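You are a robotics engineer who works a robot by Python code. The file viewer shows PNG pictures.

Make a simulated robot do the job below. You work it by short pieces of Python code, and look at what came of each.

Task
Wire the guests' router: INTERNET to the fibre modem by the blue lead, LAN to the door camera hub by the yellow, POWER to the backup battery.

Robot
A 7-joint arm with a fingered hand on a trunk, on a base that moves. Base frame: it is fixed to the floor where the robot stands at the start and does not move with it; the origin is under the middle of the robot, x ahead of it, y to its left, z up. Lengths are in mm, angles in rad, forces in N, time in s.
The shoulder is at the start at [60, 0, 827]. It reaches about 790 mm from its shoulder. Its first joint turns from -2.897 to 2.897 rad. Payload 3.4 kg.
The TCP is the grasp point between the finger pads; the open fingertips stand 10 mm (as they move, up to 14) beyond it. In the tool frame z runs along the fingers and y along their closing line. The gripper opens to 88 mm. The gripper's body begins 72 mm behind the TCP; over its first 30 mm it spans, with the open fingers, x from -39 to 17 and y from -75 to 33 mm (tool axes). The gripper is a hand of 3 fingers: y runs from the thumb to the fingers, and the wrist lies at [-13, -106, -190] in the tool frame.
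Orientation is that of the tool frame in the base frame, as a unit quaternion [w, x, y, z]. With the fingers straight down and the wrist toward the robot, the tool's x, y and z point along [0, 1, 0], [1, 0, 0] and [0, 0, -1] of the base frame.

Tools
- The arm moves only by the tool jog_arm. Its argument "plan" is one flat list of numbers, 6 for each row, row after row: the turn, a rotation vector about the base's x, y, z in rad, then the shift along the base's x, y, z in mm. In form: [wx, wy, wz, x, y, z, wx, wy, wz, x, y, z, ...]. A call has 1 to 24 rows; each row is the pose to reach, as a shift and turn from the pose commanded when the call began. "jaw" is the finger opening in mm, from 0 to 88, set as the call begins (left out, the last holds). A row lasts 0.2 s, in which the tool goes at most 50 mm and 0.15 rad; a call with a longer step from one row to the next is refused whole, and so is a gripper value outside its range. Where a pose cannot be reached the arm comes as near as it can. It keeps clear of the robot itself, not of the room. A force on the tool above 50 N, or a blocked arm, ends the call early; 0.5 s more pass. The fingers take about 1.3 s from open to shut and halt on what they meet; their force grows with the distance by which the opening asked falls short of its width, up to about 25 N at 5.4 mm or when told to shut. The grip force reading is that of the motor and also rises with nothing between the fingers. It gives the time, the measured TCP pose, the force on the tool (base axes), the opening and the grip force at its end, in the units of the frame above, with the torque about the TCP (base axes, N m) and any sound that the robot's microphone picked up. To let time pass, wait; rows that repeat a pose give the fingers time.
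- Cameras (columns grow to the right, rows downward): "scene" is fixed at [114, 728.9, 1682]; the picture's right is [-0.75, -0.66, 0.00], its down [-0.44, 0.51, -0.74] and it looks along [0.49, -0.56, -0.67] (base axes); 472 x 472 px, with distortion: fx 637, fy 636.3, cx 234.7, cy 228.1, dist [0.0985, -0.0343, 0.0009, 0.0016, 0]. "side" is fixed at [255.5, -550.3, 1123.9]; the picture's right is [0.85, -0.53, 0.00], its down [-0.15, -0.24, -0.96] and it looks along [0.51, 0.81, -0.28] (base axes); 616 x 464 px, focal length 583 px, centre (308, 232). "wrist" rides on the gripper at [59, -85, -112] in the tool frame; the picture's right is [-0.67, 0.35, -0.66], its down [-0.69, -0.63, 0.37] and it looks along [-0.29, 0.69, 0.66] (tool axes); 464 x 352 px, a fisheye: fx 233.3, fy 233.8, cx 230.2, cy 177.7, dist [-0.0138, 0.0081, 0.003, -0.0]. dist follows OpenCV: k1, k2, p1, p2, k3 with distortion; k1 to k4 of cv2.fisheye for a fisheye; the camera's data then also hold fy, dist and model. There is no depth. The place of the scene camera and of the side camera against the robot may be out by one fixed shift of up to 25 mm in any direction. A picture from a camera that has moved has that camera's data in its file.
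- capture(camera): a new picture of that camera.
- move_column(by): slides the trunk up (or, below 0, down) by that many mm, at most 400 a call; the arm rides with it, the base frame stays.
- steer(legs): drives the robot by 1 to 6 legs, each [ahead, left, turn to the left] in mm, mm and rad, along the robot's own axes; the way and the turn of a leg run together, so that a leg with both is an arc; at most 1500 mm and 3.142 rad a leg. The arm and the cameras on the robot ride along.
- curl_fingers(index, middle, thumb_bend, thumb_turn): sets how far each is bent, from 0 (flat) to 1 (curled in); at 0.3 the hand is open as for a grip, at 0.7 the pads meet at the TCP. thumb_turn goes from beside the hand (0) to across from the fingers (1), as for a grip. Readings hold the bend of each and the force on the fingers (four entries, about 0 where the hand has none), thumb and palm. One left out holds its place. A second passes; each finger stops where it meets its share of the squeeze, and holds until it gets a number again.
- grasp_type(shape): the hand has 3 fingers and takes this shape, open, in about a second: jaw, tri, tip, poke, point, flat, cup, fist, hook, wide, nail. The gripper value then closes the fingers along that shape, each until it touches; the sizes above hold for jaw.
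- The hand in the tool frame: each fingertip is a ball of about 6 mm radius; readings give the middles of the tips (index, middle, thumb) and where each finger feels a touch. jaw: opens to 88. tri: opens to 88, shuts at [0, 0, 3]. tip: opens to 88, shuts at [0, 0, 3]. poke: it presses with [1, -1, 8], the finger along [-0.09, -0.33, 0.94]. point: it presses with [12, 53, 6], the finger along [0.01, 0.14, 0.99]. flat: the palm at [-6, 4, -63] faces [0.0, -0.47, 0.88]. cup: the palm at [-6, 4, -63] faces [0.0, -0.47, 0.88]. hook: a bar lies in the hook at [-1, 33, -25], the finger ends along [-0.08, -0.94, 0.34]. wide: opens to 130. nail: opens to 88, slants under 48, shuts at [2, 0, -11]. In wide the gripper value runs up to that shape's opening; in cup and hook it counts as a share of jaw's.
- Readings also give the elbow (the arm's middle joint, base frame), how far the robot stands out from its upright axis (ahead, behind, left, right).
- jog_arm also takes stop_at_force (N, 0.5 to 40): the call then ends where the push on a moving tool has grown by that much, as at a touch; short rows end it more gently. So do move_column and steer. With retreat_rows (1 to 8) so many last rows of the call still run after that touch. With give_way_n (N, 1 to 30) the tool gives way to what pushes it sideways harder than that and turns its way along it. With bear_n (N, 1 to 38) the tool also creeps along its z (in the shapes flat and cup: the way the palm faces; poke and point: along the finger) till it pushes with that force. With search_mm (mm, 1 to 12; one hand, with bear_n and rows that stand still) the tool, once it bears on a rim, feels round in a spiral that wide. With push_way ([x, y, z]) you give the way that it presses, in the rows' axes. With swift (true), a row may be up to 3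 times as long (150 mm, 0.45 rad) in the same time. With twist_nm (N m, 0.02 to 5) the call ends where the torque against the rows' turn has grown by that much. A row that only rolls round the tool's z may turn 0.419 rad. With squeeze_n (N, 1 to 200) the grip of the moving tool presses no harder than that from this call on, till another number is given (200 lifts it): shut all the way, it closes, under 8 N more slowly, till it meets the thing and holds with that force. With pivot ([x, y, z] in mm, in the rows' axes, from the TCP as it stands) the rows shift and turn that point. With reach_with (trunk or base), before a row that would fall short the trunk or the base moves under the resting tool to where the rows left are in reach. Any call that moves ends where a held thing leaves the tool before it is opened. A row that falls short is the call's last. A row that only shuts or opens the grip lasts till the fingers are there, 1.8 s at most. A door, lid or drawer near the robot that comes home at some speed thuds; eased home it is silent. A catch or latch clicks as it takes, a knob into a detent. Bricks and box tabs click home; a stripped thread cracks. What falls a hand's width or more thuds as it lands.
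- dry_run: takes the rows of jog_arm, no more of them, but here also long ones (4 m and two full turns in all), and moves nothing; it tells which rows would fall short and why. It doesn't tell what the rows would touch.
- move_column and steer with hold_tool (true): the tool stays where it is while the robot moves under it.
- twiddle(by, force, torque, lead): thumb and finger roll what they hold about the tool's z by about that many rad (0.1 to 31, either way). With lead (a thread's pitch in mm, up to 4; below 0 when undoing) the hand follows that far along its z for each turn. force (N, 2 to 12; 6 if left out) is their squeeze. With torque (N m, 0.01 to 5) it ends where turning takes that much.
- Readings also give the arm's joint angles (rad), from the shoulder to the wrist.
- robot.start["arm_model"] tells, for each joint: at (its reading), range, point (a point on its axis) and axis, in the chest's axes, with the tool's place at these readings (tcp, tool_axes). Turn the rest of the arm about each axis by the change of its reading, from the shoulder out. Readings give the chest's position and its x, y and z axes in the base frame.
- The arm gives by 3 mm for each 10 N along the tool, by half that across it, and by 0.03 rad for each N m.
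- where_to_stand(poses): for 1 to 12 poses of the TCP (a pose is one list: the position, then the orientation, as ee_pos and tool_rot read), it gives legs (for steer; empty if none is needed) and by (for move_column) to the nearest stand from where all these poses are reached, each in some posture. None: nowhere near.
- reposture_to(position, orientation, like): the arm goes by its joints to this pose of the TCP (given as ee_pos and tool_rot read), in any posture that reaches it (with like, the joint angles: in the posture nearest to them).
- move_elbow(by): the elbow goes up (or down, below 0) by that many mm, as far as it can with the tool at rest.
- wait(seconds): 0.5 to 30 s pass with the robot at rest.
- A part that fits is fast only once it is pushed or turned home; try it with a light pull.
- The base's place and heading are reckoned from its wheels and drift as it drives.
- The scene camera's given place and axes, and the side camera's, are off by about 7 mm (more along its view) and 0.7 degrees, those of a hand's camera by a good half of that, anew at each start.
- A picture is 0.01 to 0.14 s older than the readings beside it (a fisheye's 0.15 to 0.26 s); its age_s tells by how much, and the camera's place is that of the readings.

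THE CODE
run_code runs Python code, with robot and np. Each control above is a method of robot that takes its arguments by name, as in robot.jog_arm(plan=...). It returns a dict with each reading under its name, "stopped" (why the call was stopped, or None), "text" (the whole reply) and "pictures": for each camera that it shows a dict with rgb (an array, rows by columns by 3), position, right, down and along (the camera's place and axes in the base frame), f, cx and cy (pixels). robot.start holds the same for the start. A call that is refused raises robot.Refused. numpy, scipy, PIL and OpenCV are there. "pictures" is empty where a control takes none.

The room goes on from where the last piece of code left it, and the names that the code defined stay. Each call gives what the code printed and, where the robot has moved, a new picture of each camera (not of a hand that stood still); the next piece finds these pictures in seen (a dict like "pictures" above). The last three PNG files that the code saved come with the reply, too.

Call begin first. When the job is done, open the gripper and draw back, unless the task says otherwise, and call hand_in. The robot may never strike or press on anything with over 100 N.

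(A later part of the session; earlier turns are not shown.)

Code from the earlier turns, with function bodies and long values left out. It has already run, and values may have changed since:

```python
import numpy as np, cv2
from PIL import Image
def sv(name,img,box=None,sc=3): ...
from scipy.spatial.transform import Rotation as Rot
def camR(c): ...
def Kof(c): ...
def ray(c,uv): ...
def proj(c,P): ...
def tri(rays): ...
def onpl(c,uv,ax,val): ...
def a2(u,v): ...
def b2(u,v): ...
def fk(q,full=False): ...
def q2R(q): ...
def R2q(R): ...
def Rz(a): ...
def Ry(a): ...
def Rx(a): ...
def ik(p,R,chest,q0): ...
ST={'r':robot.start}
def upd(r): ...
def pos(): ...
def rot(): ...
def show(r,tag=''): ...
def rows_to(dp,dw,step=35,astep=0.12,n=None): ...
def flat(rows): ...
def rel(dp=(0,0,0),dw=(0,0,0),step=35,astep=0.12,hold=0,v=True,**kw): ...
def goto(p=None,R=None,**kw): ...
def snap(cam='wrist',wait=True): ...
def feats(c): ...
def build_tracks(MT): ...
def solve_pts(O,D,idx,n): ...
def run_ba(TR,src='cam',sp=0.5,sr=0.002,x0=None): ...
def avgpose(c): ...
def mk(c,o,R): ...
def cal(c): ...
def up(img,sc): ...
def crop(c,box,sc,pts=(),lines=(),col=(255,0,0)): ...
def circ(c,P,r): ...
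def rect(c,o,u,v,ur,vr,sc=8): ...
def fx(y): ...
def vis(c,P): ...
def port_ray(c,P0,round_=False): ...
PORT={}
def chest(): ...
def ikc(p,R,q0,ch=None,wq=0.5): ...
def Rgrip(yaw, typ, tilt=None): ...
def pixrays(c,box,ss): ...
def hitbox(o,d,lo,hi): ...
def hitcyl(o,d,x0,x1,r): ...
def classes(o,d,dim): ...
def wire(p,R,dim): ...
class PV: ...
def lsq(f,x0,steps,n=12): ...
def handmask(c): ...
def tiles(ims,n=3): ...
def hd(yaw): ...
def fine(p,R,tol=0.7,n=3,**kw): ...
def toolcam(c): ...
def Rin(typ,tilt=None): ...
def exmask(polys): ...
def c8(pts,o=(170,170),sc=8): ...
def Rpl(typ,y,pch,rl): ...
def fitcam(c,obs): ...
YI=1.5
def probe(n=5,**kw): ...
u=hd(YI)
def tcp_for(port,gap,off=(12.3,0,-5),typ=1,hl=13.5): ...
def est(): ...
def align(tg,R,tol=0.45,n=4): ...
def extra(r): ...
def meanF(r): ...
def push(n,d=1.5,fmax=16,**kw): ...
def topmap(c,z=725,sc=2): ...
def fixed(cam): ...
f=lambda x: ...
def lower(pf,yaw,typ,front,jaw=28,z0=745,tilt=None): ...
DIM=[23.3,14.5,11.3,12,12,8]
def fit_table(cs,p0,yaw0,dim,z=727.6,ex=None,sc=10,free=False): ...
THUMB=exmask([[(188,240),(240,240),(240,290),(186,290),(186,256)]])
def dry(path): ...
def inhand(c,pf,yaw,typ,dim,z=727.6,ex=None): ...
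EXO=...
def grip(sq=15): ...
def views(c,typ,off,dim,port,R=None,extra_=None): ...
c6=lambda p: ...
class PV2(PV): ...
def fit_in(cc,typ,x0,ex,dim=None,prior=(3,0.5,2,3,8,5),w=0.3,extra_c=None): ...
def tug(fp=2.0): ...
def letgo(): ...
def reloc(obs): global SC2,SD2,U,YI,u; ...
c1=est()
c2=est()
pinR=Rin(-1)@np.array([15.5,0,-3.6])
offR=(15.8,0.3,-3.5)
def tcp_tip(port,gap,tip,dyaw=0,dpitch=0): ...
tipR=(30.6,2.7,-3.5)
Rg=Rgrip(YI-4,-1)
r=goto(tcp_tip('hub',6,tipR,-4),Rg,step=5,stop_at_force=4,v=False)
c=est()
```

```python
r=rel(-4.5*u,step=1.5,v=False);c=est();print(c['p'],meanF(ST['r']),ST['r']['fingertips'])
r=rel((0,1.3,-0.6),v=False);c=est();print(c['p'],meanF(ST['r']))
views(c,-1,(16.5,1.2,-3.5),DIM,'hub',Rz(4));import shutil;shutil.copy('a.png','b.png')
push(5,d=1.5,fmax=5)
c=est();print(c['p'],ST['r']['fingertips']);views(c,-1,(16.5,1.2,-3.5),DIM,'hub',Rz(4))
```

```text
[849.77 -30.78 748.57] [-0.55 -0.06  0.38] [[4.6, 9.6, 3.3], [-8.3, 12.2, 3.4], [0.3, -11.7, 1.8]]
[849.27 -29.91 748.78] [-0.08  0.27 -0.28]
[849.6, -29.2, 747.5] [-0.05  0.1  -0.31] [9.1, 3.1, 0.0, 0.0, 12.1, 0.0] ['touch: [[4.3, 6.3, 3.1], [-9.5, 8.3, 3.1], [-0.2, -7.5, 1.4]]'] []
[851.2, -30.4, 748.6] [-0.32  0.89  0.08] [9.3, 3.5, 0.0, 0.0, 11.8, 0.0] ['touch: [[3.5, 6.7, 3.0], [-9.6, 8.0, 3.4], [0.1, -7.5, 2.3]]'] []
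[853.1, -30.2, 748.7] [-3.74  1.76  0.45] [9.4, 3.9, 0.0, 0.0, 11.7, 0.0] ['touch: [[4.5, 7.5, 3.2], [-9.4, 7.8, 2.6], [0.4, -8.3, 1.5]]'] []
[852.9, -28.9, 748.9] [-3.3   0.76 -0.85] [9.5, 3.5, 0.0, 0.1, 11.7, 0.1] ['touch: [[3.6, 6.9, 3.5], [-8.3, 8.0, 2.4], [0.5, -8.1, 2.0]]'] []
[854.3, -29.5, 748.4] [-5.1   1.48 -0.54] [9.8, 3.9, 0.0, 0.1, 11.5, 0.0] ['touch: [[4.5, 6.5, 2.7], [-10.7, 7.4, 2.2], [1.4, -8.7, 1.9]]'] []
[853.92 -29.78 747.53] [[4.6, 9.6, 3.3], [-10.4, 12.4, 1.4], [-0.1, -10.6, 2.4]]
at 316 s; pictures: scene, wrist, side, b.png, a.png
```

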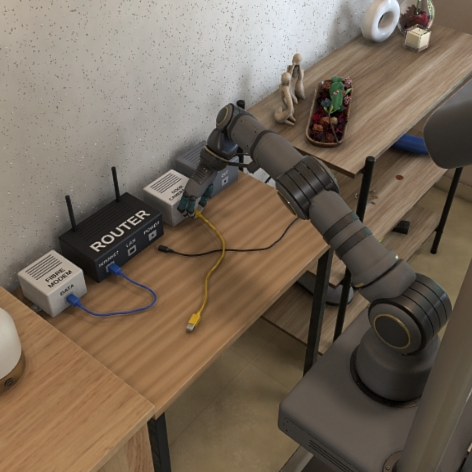

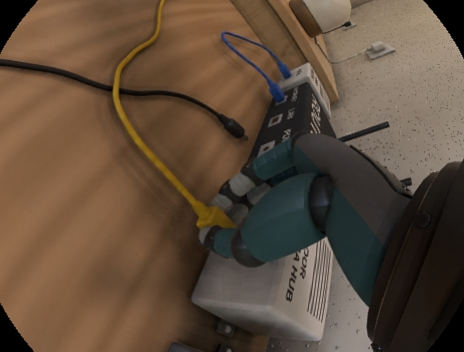

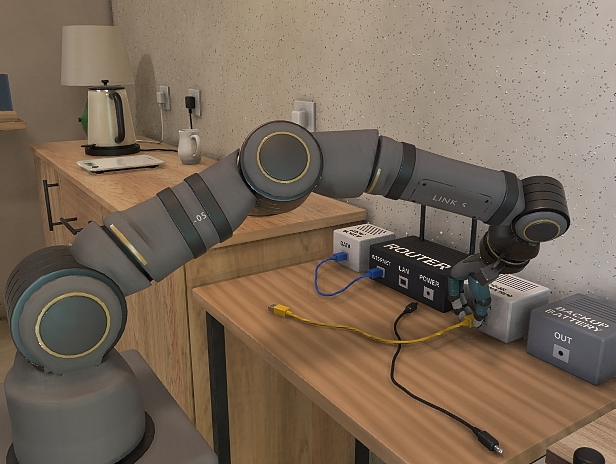

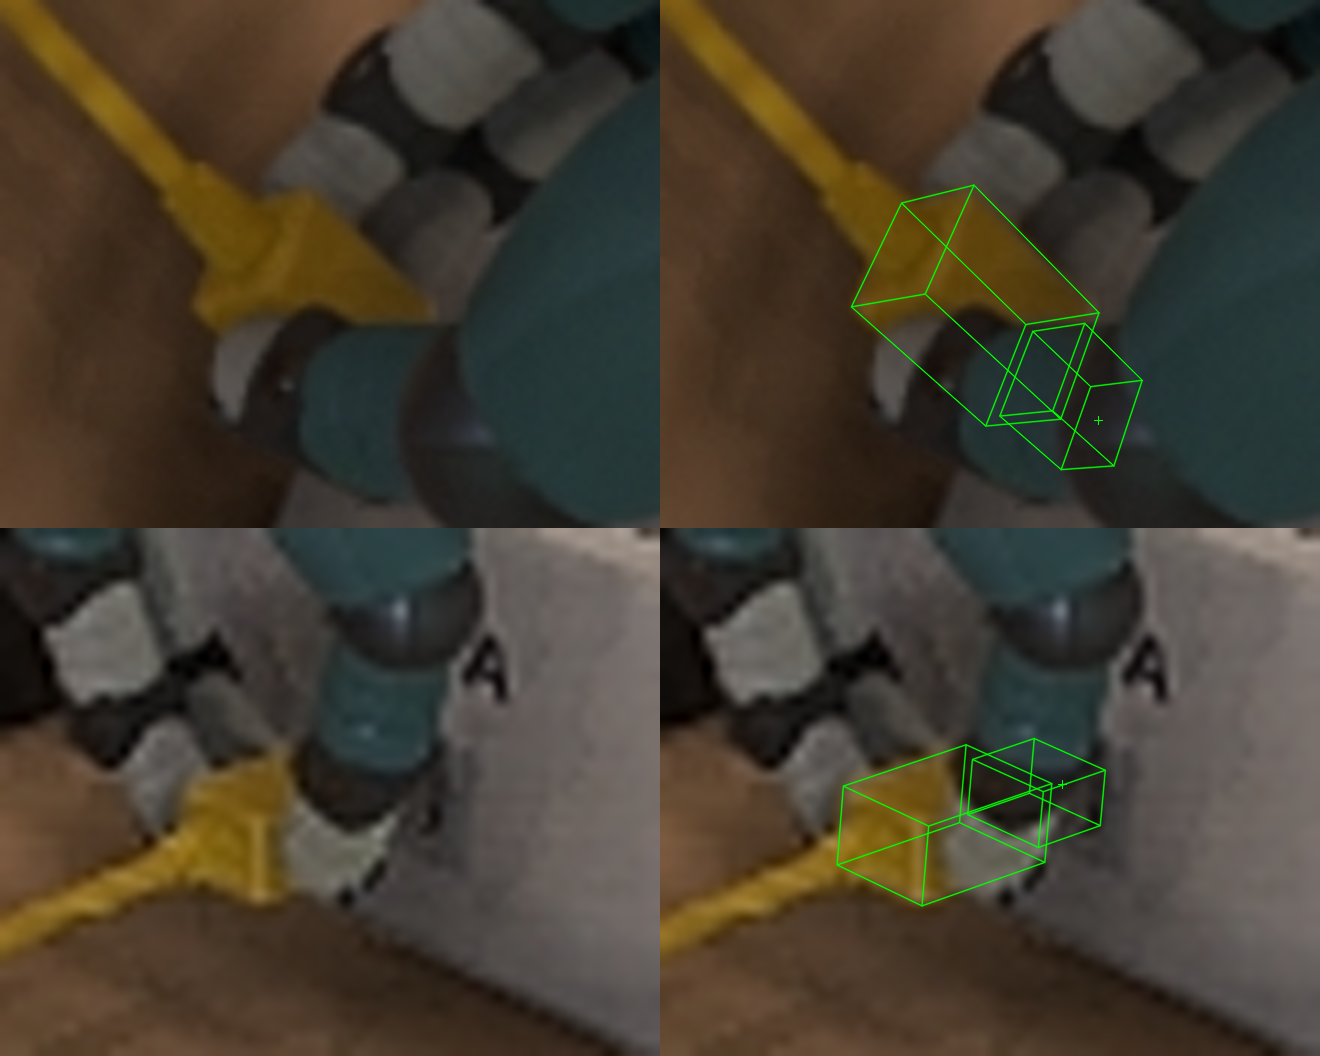

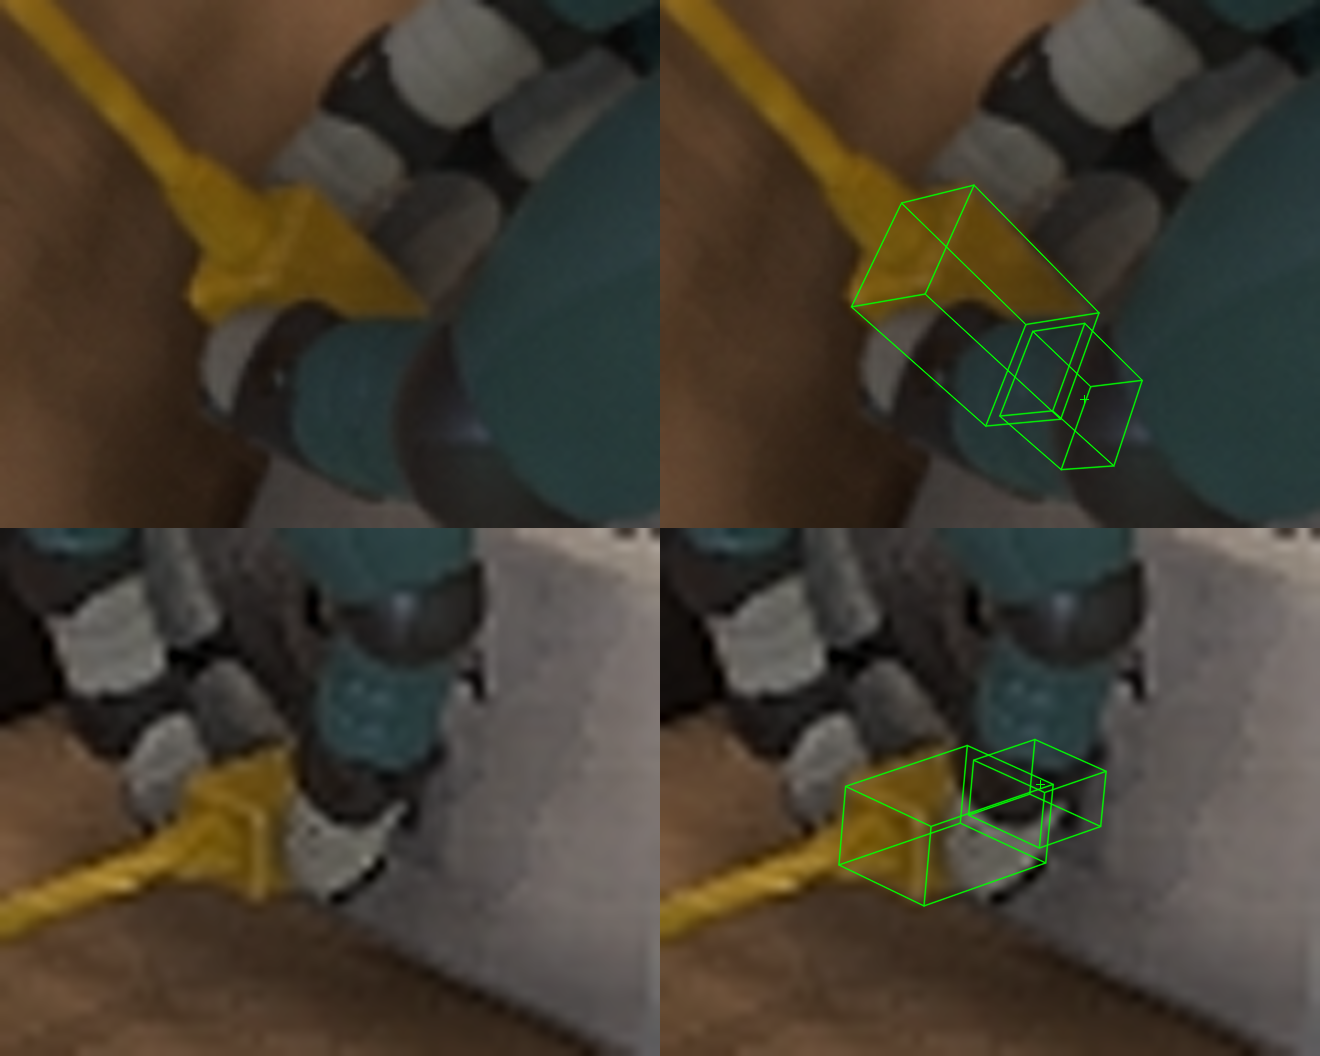

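```python
r=rel((0,0.6,0),hold=2,squeeze_n=18,v=False)
push(12,d=1.5,fmax=20)
c=est();print(c['p'],ST['r']['fingertips']);views(c,-1,(16.5,1.2,-3.5),DIM,'hub',Rz(4))
```

```text
[856.1, -29.2, 749.6] [-3.05  0.47 -0.5 ] [11.4, 3.9, 0.0, 0.0, 15.1, 0.0] ['touch: [[6.1, 6.3, 2.5], [-10.2, 7.8, 1.7], [1.0, -8.5, 1.9]]'] []
[856.9, -29.3, 749.5] [-3.81  0.94  0.17] [11.6, 4.3, 0.0, 0.0, 14.9, 0.0] ['touch: [[5.9, 6.3, 2.1], [-10.0, 7.7, 1.9], [1.4, -7.5, 2.2]]'] []
[857.4, -29.4, 750.0] [-5.33  1.41 -0.89] [11.7, 4.6, 0.0, 0.0, 14.6, 0.1] ['touch: [[6.2, 6.9, 2.1], [-10.6, 8.4, 2.1], [0.7, -8.4, 1.8]]'] []
[858.9, -28.6, 749.3] [-8.48  0.69 -1.03] [11.4, 4.2, 0.1, 0.0, 15.1, 0.1] ['touch: [[6.1, 7.2, 1.4], [-8.2, 8.0, 3.4], [1.5, -8.1, 1.9]]'] []
[859.1, -28.6, 749.1] [-9.45  0.22 -0.53] [11.6, 4.7, 0.0, 0.0, 15.7, 0.0] ['touch: [[6.1, 7.4, 1.9], [-8.5, 8.6, 3.4], [0.8, -7.8, 1.7]]'] []
[860.6, -28.8, 749.6] [-14.04   0.85  -0.13] [11.9, 5.1, 0.0, 0.0, 15.7, 0.0] ['touch: [[6.9, 7.3, 2.8], [-9.1, 8.0, 3.5], [2.2, -8.4, 2.3]]'] []
[860.8, -28.8, 749.5] [-14.59   1.25  -0.84] [11.7, 5.0, 0.1, 0.0, 15.1, 0.1] ['touch: [[6.6, 6.8, 2.2], [-8.5, 7.4, 2.6], [2.1, -8.0, 1.2]]'] []
[862.4, -28.3, 749.3] [-13.94   1.35  -0.56] [11.6, 7.3, 0.0, 0.0, 15.2, 0.0] ['touch: [[6.4, 6.5, 1.9], [-9.9, 8.6, 3.5], [1.3, -8.1, 2.2]]'] []
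[862.8, -28.5, 749.5] [-17.04   2.59  -1.92] [12.0, 8.5, 0.0, 0.0, 14.5, 0.0] ['touch: [[5.9, 7.0, 1.5], [-8.8, 8.9, 3.3], [1.7, -8.1, 1.9]]'] []
[864.4, -29.3, 750.4] [-21.62   1.53  -1.1 ] [10.7, 18.8, 0.0, 0.1, 14.2, 0.0] ['touch: [[5.6, 8.2, 3.5], [-10.0, 10.6, 4.7], [2.9, -6.8, 2.0]]'] ['heard: snap']
[864.11 -29.8  749.64] [[6.0, 11.1, 2.5], [-8.3, 11.8, 2.3], [2.8, -10.3, 2.5]]
at 329 s; pictures: scene, wrist, side, a.png
```

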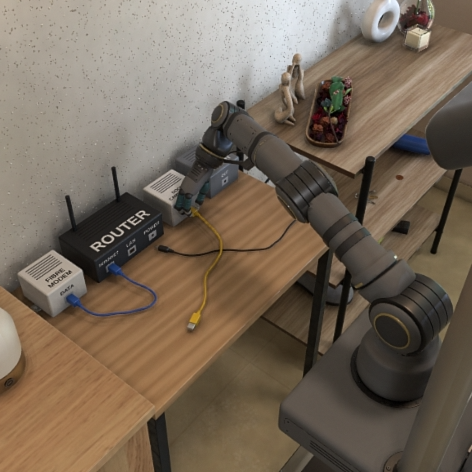

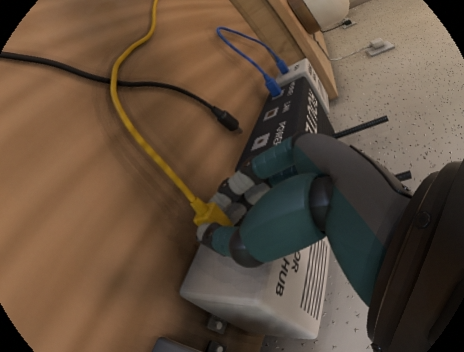

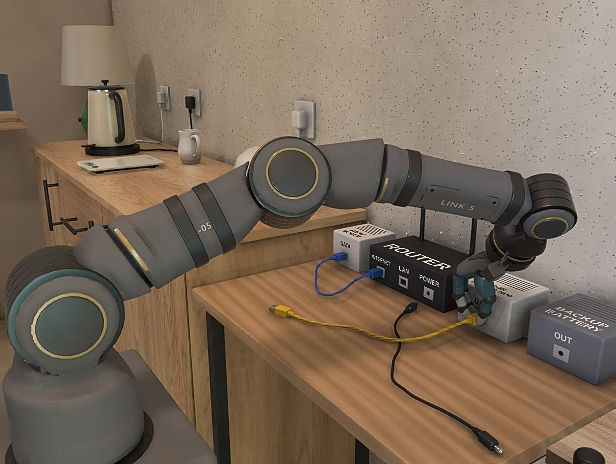

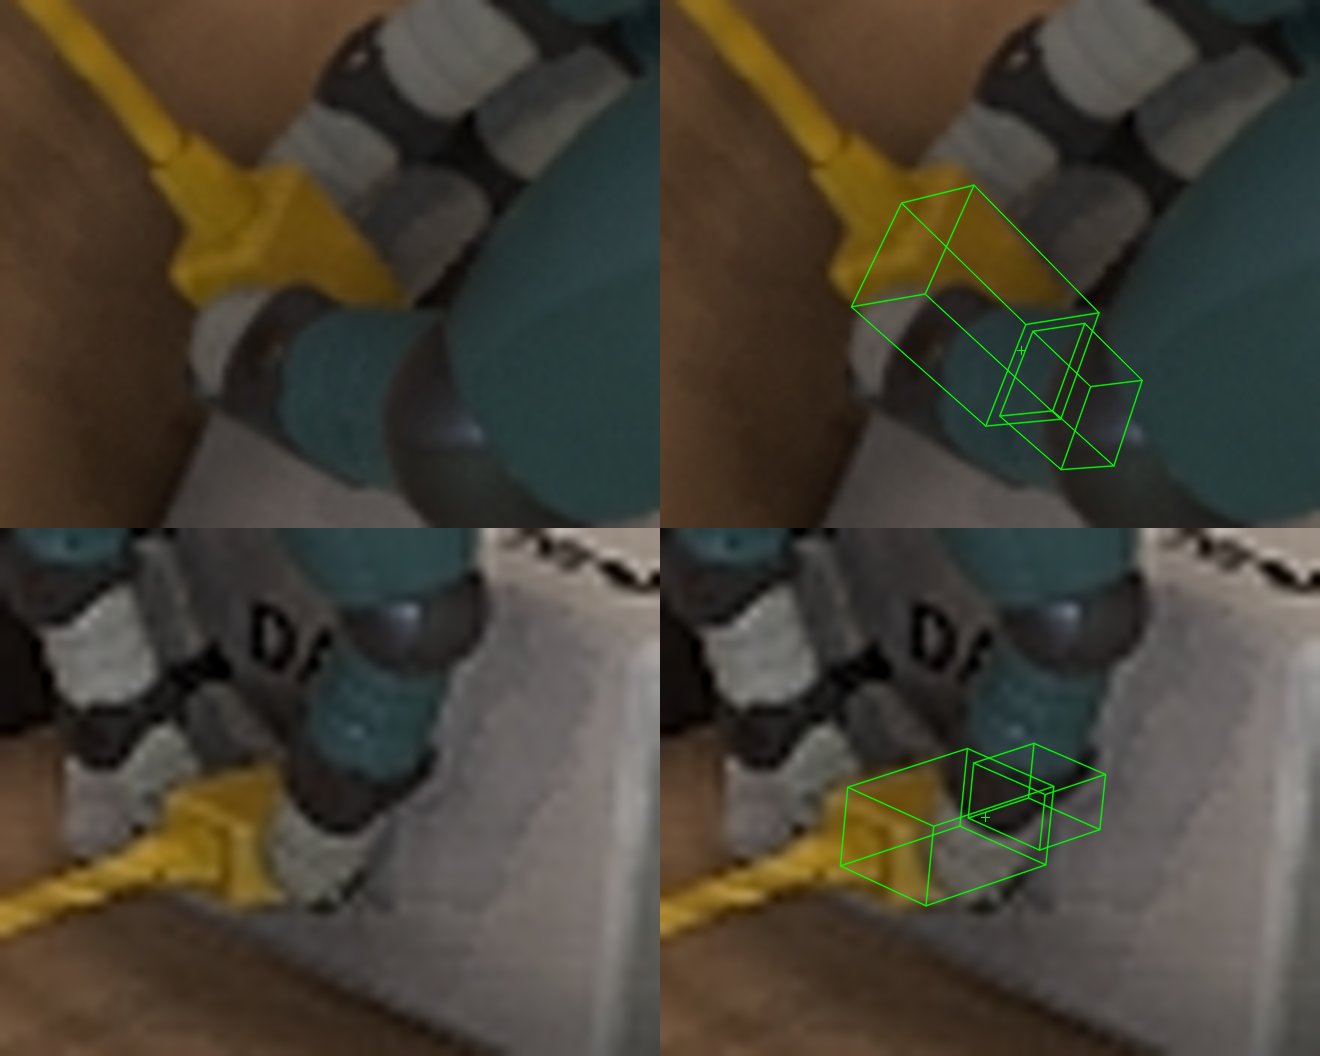

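```python
tug();letgo()
r=goto((800,-30,805),Rgrip(-50,-1),step=25);cH=est()
Image.fromarray(topmap(fixed('scene'))).save('b.png')
r=goto((780,-60,800),Rgrip(90,1),step=25);cH=est()
uu=proj(cH,PORT['hub']).astype(int);b=(uu[0]-45,uu[1]-40,uu[0]+35,uu[1]+40)
Image.fromarray(tiles([crop(cH,b,7),crop(cH,b,7,[],wire(PORT['hub'],Rz(YI),DIM),(0,255,0))],2)).save('c.png')
r=goto((675,175,785),Rgrip(115,1),step=25,jaw=32);print(r['elbow'])
c=est();cY=c
im=rect(c,(665,195,733),(0,-1,0),(-1,0,0),(-40,40),(-30,30),8).copy();cv2.drawMarker(im,(320,240),(255,0,0),cv2.MARKER_CROSS,14,1);Image.fromarray(im).save('a.png')
```

```text
tug [864.3, -29.2, 750.5] [-16.94   0.96  -2.45] []
tug [864.1, -29.3, 750.4] [-14.26   1.92  -0.74] []
tug [864.0, -29.5, 749.7] [-9.61  1.56 -0.36] []
tug [862.6, -29.4, 749.1] [-4.76  1.44  0.01] []
tug [861.8, -28.5, 748.6] [-0.09  1.12  0.33] []
tug [861.8, -28.3, 748.8] [-0.59  0.56 -0.28] []
tug [861.6, -28.3, 748.5] [1.91 0.55 0.45] []
tug [861.3, -28.6, 748.2] [3.74 1.85 0.45] []
[0.0, 1.4, 0.1, 0.1, 0.0, 0.1] [-0.42  0.18 -0.17]
 t 343.1 p [846.6, -29.9, 794.4] F [-0.9, 0.5, 0.7] M [0.01, -0.01, -0.03] w 30.1 gf 0.0 q [ 0.04  0.89 -0.56  0.98  1.07  1.56 -2.14]  
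    joints allow a turn about the tool's z of: [3.84, -0.349]
 t 345.1 p [799.9, -29.8, 805.1] F [-0.4, -0.7, -0.2] M [0.01, 0.0, 0.0] w 30.1 gf 0.2 q [-0.36  0.39 -0.78  1.77  1.06  0.85 -1.68]  
    joints allow a turn about the tool's z of: [3.316, -1.745]
 t 347.4 p [780.2, -60.5, 799.1] F [-0.3, -0.3, 0.8] M [-0.02, 0.02, 0.01] w 30.1 gf 0.1 q [-0.47  0.35 -0.94  1.92  1.08  0.69 -1.05]  
    joints allow a turn about the tool's z of: [2.443, -1.92]
 t 350.6 p [673.4, 174.7, 785.9] F [0.7, 0.5, -0.5] M [-0.02, -0.02, -0.02] w 32.2 gf 0.0 q [-0.88 -0.08 -0.64  2.3   0.61  0.35 -0.65]  
    joints allow a turn about the tool's z of: [0.0, 0.0]
[342.4, 13.1, 1136.7]
at 351 s; pictures: scene, wrist, side, b.png, c.png, a.png
```

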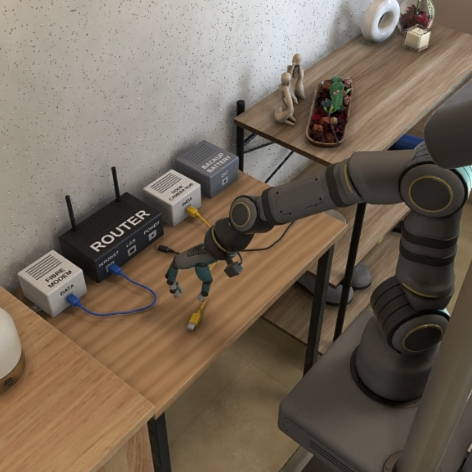

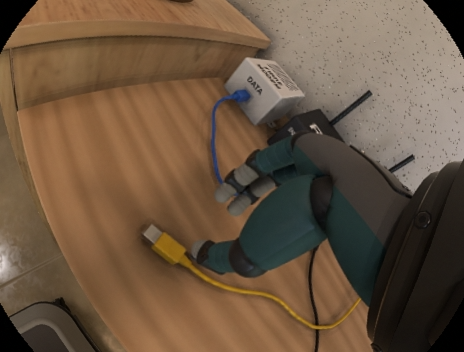

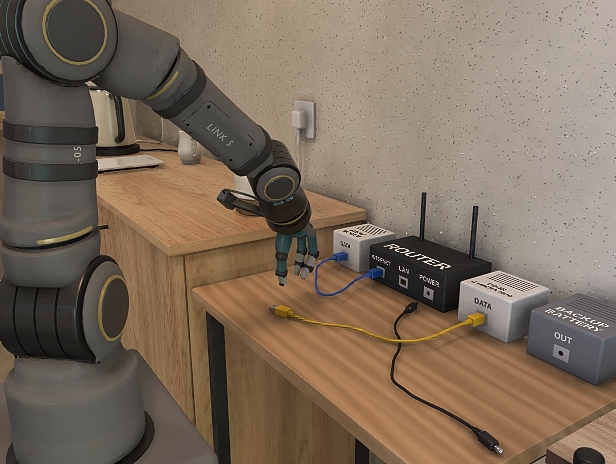

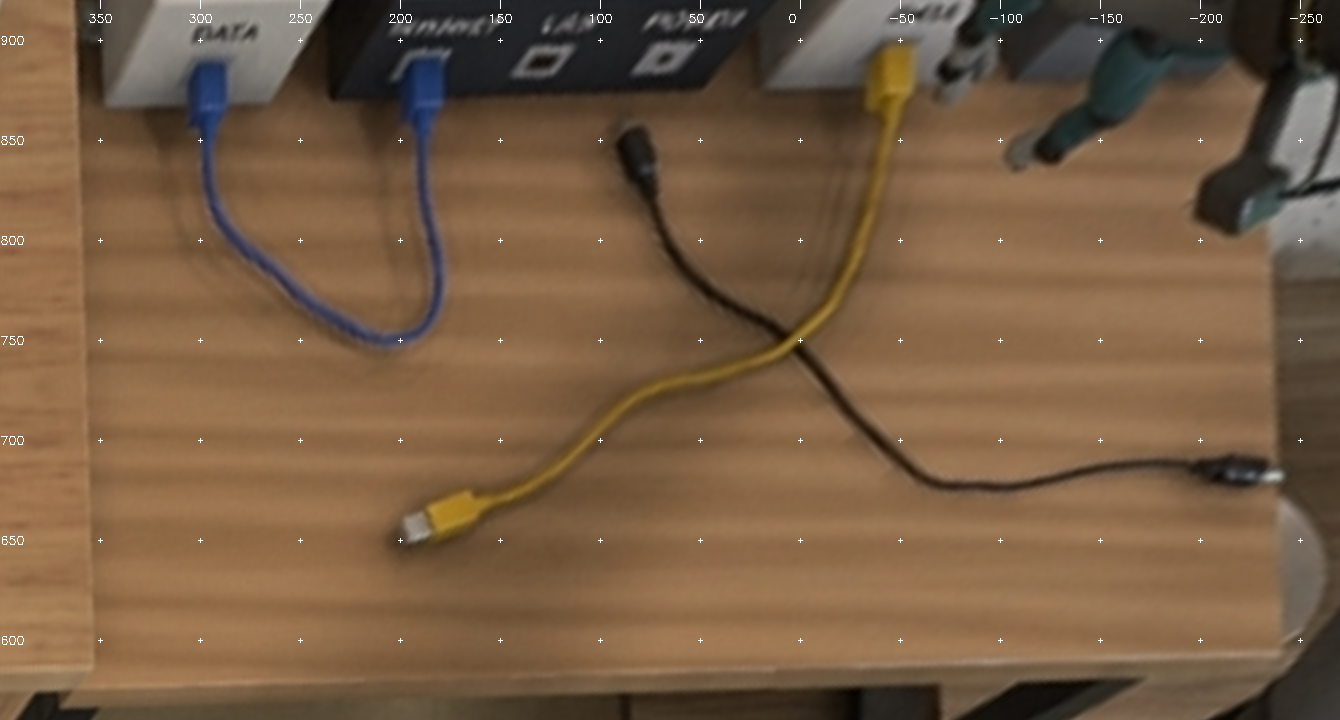

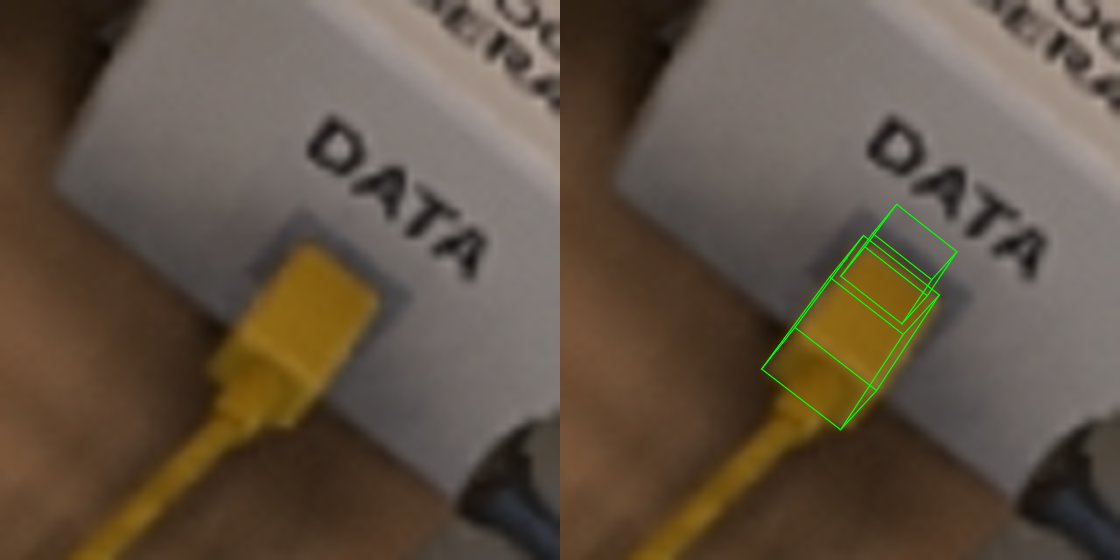

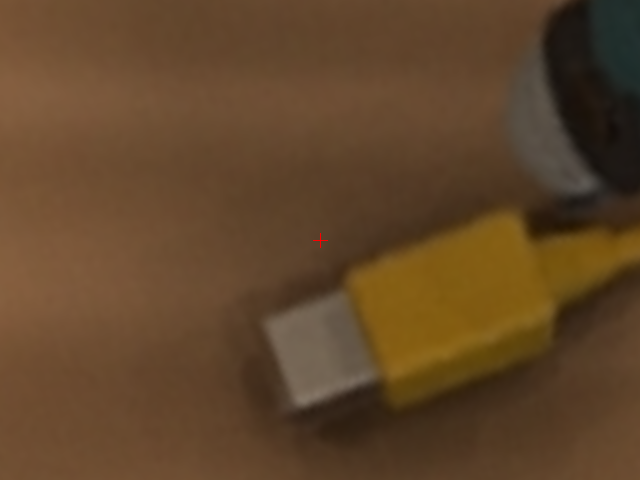

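```python
pf,yaw=fit_table([cY],(654.8,189),111.5,DIM,ex=THUMB)
dry([((660,177,732),Rgrip(yaw,1)),((660,177,765),Rgrip(yaw,1)),((730,140,775),Rgrip(70,1)),((790,130,770),Rgrip(30,1)),((820,140,755),Rgrip(0,1)),((862,141,750),Rgrip(1.5,1))])
for n,p,R in [('pick',(660,177,732),Rgrip(yaw,1)),('lan',(862,141,750),Rgrip(1.5,1))]:
    q,e,P=ikc(p,R,np.array([-1.2,0.6,-1.0,1.8,0.5,0.6,0.5]));print(n,q,round(e,1),P[3],P[5])
```

```text
plug [653.87 189.67 727.6 ] 111.45720768175072 5.874677805323024
every row is in reach
fingertips at the last pose, as now bent (base frame): [[870.0, 120.0, 746.0], [856.0, 120.0, 744.0], [863.0, 164.0, 746.0]]
pick [-1.18  0.03 -0.9   2.43  1.33  0.2  -1.28] 0.0 [ 360.31   38.42 1134.69] [576.79  98.89 917.54]
lan [-0.86  1.25 -1.19  0.9   0.42  1.41  1.75] 0.0 [508.77 195.25 944.72] [817.04 245.83 935.57]
at 351 s; pictures: scene, wrist, side, a.png
```

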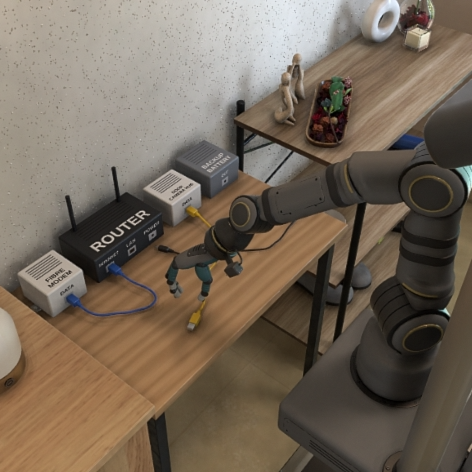

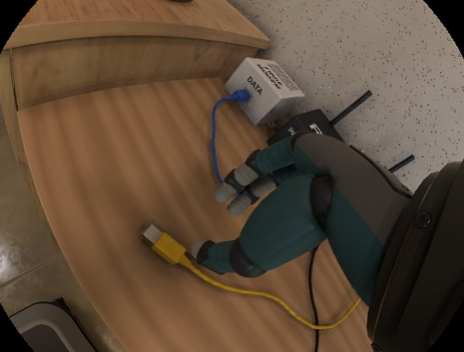

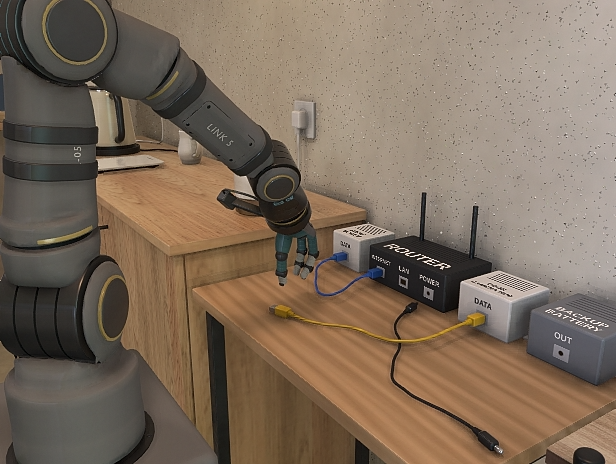

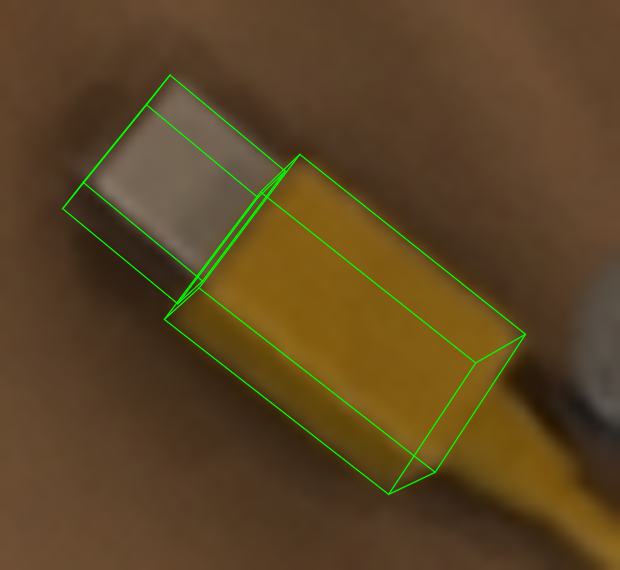

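```python
c=lower(pf,yaw,1,13.0,jaw=32)
p,y,o=inhand(c,pf,yaw,1,DIM,ex=EXO)
```

```text
above [658.78 177.1  744.81] [658.63 177.57 745.  ]
 t 357.1 p [658.7, 179.7, 731.2] F [0.5, 0.1, 0.0] M [0.0, -0.06, -0.01] w 32.5 gf 0.1 q [-0.99  0.02 -0.71  2.44  1.38  0.19 -1.33] STOP stopped in row 10: the force on the tool changed by as much as was asked; the commanded pose now lies on the row's line, as far along as the tool got
    touch: [-, [-12.2, 19.6, 9.1], -] | joints allow a turn about the tool's z of: [0.0, -3.84] | stopped in row 10: the force on the tool changed by as much as was asked; the commanded pose now lies on the row's line, as far along as the tool got
[0.1, 1.2, 0.0, 0.0, 0.1, 0.0]
[658.57 179.23 730.89] [-0.23  0.43  0.96]
plug [654.08 189.43 727.6 ] 111.14608132053732 13.459811047294702
offset in grip frame [11.13  0.49 -3.3 ] yaw diff -0.22084149220344784
at 358 s; pictures: scene, wrist, side, a.png
```

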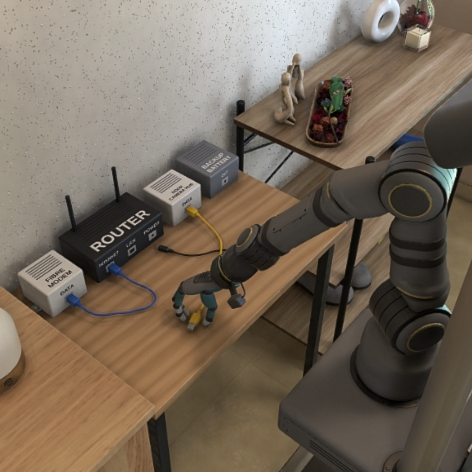

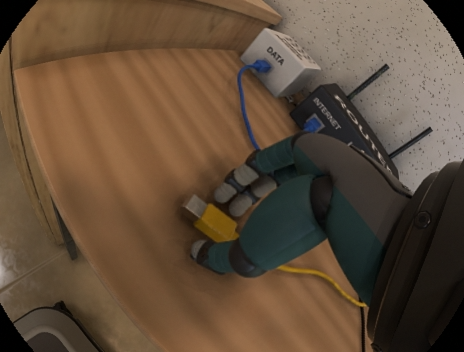

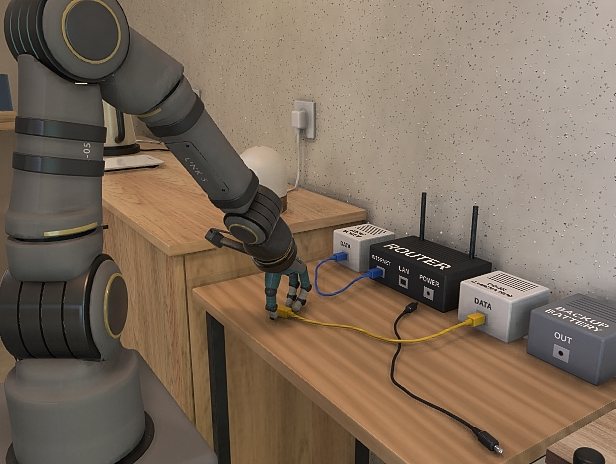

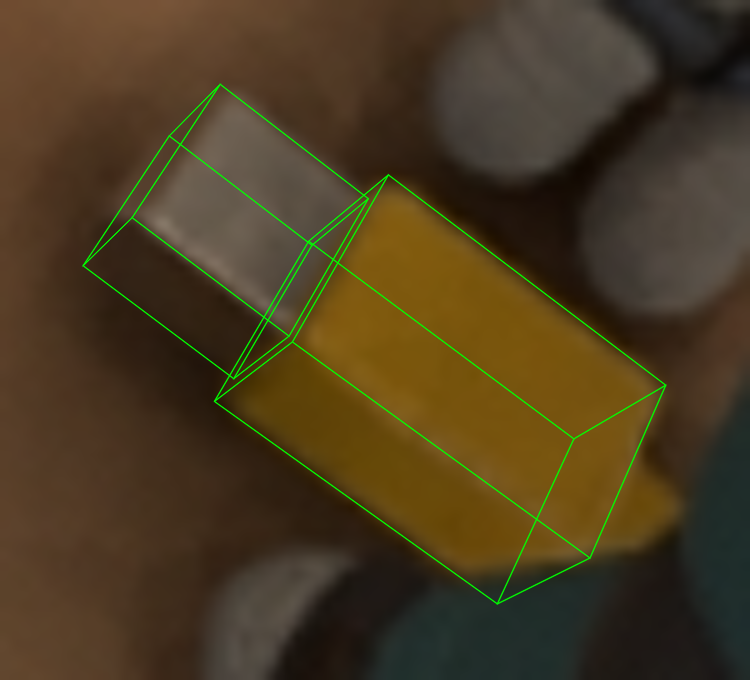

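```python
rel(-2.1*hd(yaw)+[0,0,0.6],v=False);grip(16)
c1=est()
r=rel((0,0,30),step=7)
r=goto((720,150,765),Rgrip(80,1),step=12,astep=0.06);print(r['elbow'])
r=goto((775,135,765),Rgrip(40,1),step=12,astep=0.06);print(r['elbow'])
offL=(13,0,-4.0);Rg=Rgrip(YI,1)
r=goto(tcp_for('lan',35,offL)+[0,0,6],Rg,step=10,astep=0.06,stop_at_force=6);print(r['elbow'],r['finger forces'],r['fingertips'])
c=est();print(c['p']);views(c,1,offL,DIM,'lan')
Image.fromarray(tiles([crop(toolcam(cc),(170,170,270,270),7,[],wire(Rin(1)@np.array(offL),Rin(1),DIM),(0,255,0)) for cc in (c1,c)],2)).save('b.png')
```

```text
t 362.0 p [659.2, 176.6, 731.6] F [0.3, 0.0, 0.2] M [-0.04, -0.02, -0.01] w 9.3 gf 16.1 q [-0.98  0.02 -0.71  2.44  1.37  0.19 -1.32]  
    mean force: [0.08, 0.02, 0.29] | touch: [[4.0, 7.1, 3.0], [-8.4, 7.0, 3.5], [-0.5, -8.2, 2.1]] | joints allow a turn about the tool's z of: [0.0, -3.84]
[10.2, 5.6, 0.1, 0.0, 15.5, 0.0] [[3.3, 9.7, 2.5], [-8.9, 10.9, 4.2], [-0.5, -11.7, 2.6]]
 t 364.2 p [659.0, 176.0, 761.1] F [-0.2, -0.6, -0.4] M [0.0, -0.01, 0.0] w 9.3 gf 16.0 q [-0.9  -0.09 -0.61  2.41  0.66  0.2  -0.64]  
    touch: [[3.8, 6.6, 3.0], [-9.5, 7.1, 3.2], [-0.2, -8.5, 2.3]] | joints allow a turn about the tool's z of: [0.0, 0.0]
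 t 366.7 p [720.4, 149.2, 764.6] F [-0.4, -0.8, -0.1] M [0.02, 0.0, 0.04] w 9.4 gf 16.2 q [-0.63  0.06 -0.3   2.24 -0.74  0.27  1.25]  
    touch: [[4.3, 7.1, 3.0], [-10.4, 6.9, 3.1], [-1.5, -8.1, 1.7]] | joints allow a turn about the tool's z of: [2.967, 0.0]
[368.5, 43.1, 1135.3]
 t 369.7 p [773.8, 139.3, 764.5] F [-0.3, 0.6, -0.6] M [0.01, 0.01, 0.0] w 8.9 gf 15.8 q [-0.72  0.36 -0.33  1.87 -0.72  0.75  1.86]  
    touch: [[4.0, 5.7, 2.7], [-10.9, 7.4, 2.2], [-1.9, -9.1, 2.9]] | joints allow a turn about the tool's z of: [2.094, -0.873]
[422.3, 93.7, 1107.0]
 t 373.3 p [812.6, 136.6, 755.7] F [0.5, 0.1, 0.0] M [0.01, -0.01, -0.02] w 9.1 gf 15.6 q [-0.67  0.76 -0.35  1.29 -0.43  1.28  2.15]  
    touch: [[6.4, 6.9, 2.6], [-10.3, 7.6, 2.9], [-0.1, -8.4, 1.7]] | joints allow a turn about the tool's z of: [0.873, -1.571]
[489.3, 140.6, 1041.0] [9.2, 6.1, 0.0, 0.0, 15.3, 0.1] [[5.3, 9.7, 2.7], [-9.8, 10.9, 2.6], [-0.4, -11.8, 1.6]]
[812.3  136.9  755.42]
at 374 s; pictures: scene, wrist, side, a.png, b.png
```

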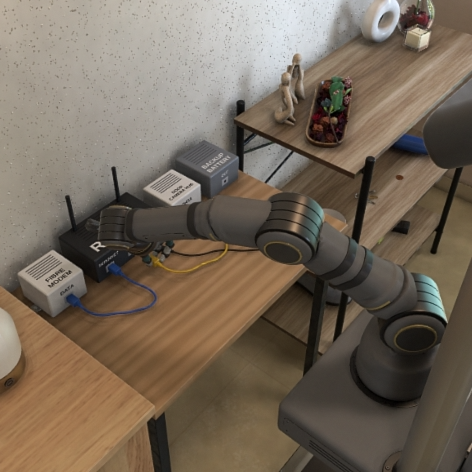

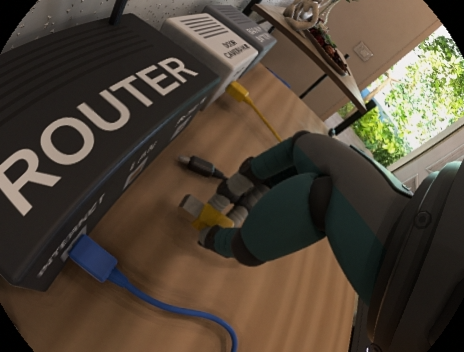

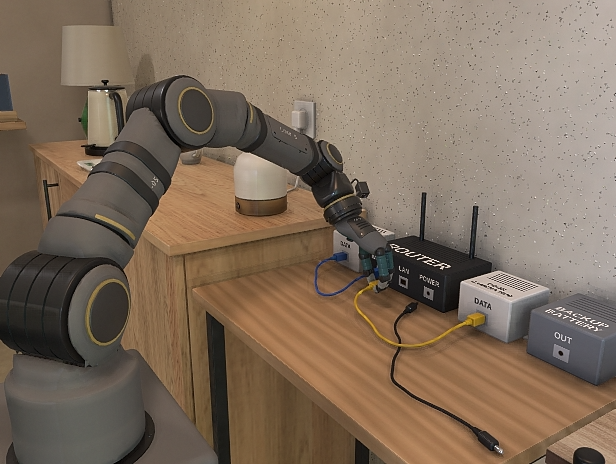

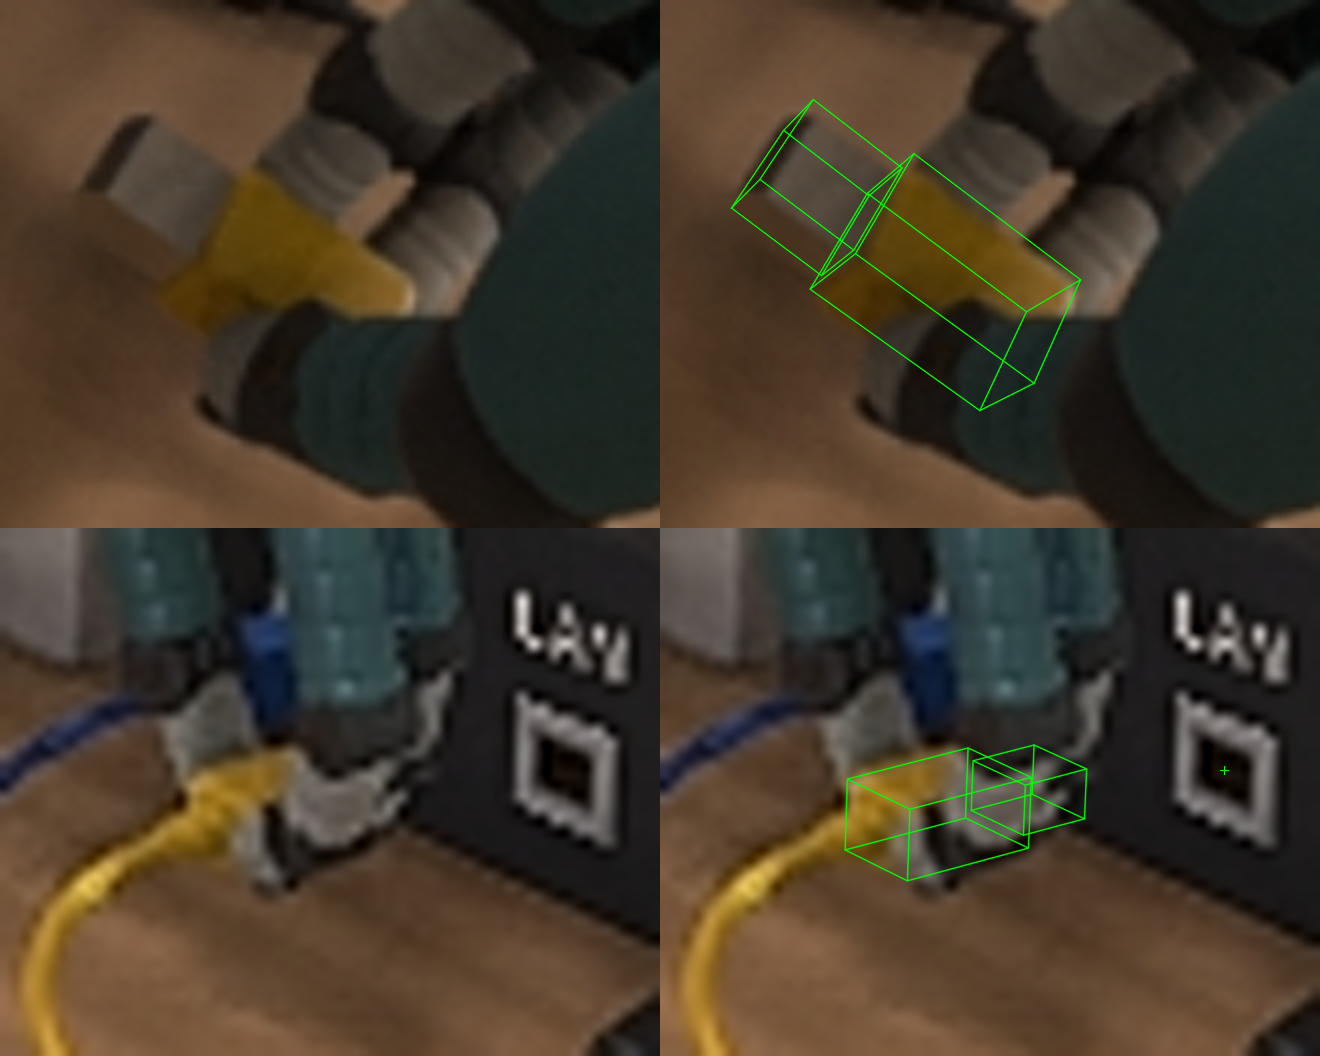

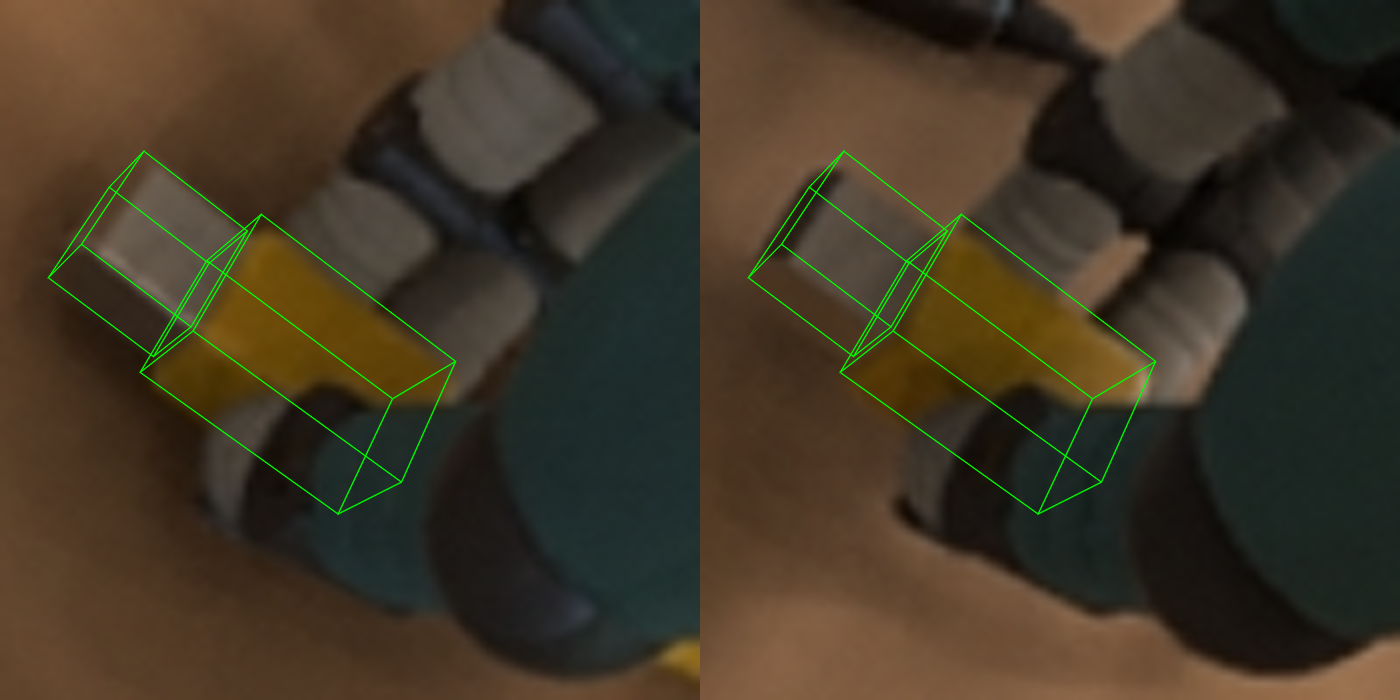

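```python
tipL=(25.8,1.1,-4.1);Rg=Rgrip(YI-1,1)
r=goto(tcp_tip('lan',8,tipL,-1),Rg,step=5,stop_at_force=4,v=False)
def align2(tg,R,n=4):
    # damped corrections: the pose readings bear about 0.4 mm of noise
    for i in range(n):
        c=est();e=tg-c['p'];dw=Rot.from_matrix(R@c['R'].T).as_rotvec();print('  err',e,np.degrees(dw))
        if np.abs(e[1:]).max()<0.55 and abs(e[0])<2: break
        g=1 if i==0 else 0.6
        r=rel(e*g,dw*g,step=5,v=False,stop_at_force=5)
        if r['stopped']: break
    return c
c=align2(tcp_tip('lan',4,tipL,-1),Rg);print(ST['r']['fingertips'])
print('flush at TCP',tcp_tip('lan',-13.5,tipL,-1))
views(c,1,(12.3,0.8,-4.1),DIM,'lan',Rz(1.5));shutil.copy('a.png','b.png')
push(7,d=1.8,fmax=5)
c=est();print(c['p'],ST['r']['fingertips']);views(c,1,(12.3,0.8,-4.1),DIM,'lan',Rz(1.5))
```

```text
err [ 4.45  1.44 -0.89] [-0.11  0.08 -0.05]
  err [-1.21  0.15  1.1 ] [-0.14  0.14 -0.04]
  err [-0.23 -0.24 -1.21] [-0.02  0.12  0.42]
  err [-0.45  1.23  0.59] [ 0.4  -0.33 -0.01]
[[4.8, 9.9, 3.6], [-8.6, 9.5, 2.6], [0.5, -12.7, 3.2]]
flush at TCP [860.55 140.15 748.9 ]
[845.6, 141.0, 749.4] [ 0.02  0.15 -0.21] [8.9, 5.7, 0.0, 0.1, 14.5, 0.0] ['touch: [[5.1, 6.9, 2.7], [-9.0, 7.5, 2.9], [0.3, -8.2, 3.3]]'] []
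[845.9, 139.9, 748.1] [ 0.13 -0.14  0.33] [8.9, 5.7, 0.0, 0.1, 14.6, 0.0] ['touch: [[5.0, 6.6, 3.0], [-9.1, 6.8, 3.5], [-0.2, -7.5, 4.0]]'] []
[849.9, 141.9, 747.9] [-0.39  0.11  0.3 ] [8.9, 5.5, 0.0, 0.0, 14.7, 0.0] ['touch: [[5.3, 6.9, 2.9], [-8.7, 6.6, 3.3], [0.2, -7.6, 3.5]]'] []
[850.8, 142.0, 749.4] [-2.17 -0.46  0.21] [9.2, 5.9, 0.0, 0.1, 14.6, 0.0] ['touch: [[4.9, 7.0, 3.9], [-9.1, 6.9, 2.6], [-0.1, -8.0, 2.7]]'] []
[852.1, 141.5, 749.1] [-3.62 -1.16  0.33] [9.8, 5.9, 0.1, 0.1, 14.4, 0.1] ['touch: [[5.4, 7.4, 2.5], [-8.9, 7.1, 3.5], [-0.2, -7.2, 3.8]]'] []
[853.2, 140.5, 749.5] [-3.37 -1.26 -0.27] [9.3, 6.1, 0.0, 0.1, 14.7, 0.0] ['touch: [[5.2, 7.4, 3.6], [-9.1, 6.8, 3.2], [-1.7, -8.5, 2.6]]'] []
[855.1, 140.8, 749.7] [-5.46 -2.03  0.35] [9.8, 6.4, 0.0, 0.1, 14.3, 0.0] ['touch: [[5.2, 7.3, 2.5], [-9.2, 7.4, 3.1], [-0.3, -8.3, 3.3]]'] []
[854.63 141.14 749.11] [[4.8, 9.9, 3.6], [-10.1, 10.1, 2.7], [-0.6, -10.7, 2.5]]
at 389 s; pictures: scene, wrist, side, b.png, a.png
```

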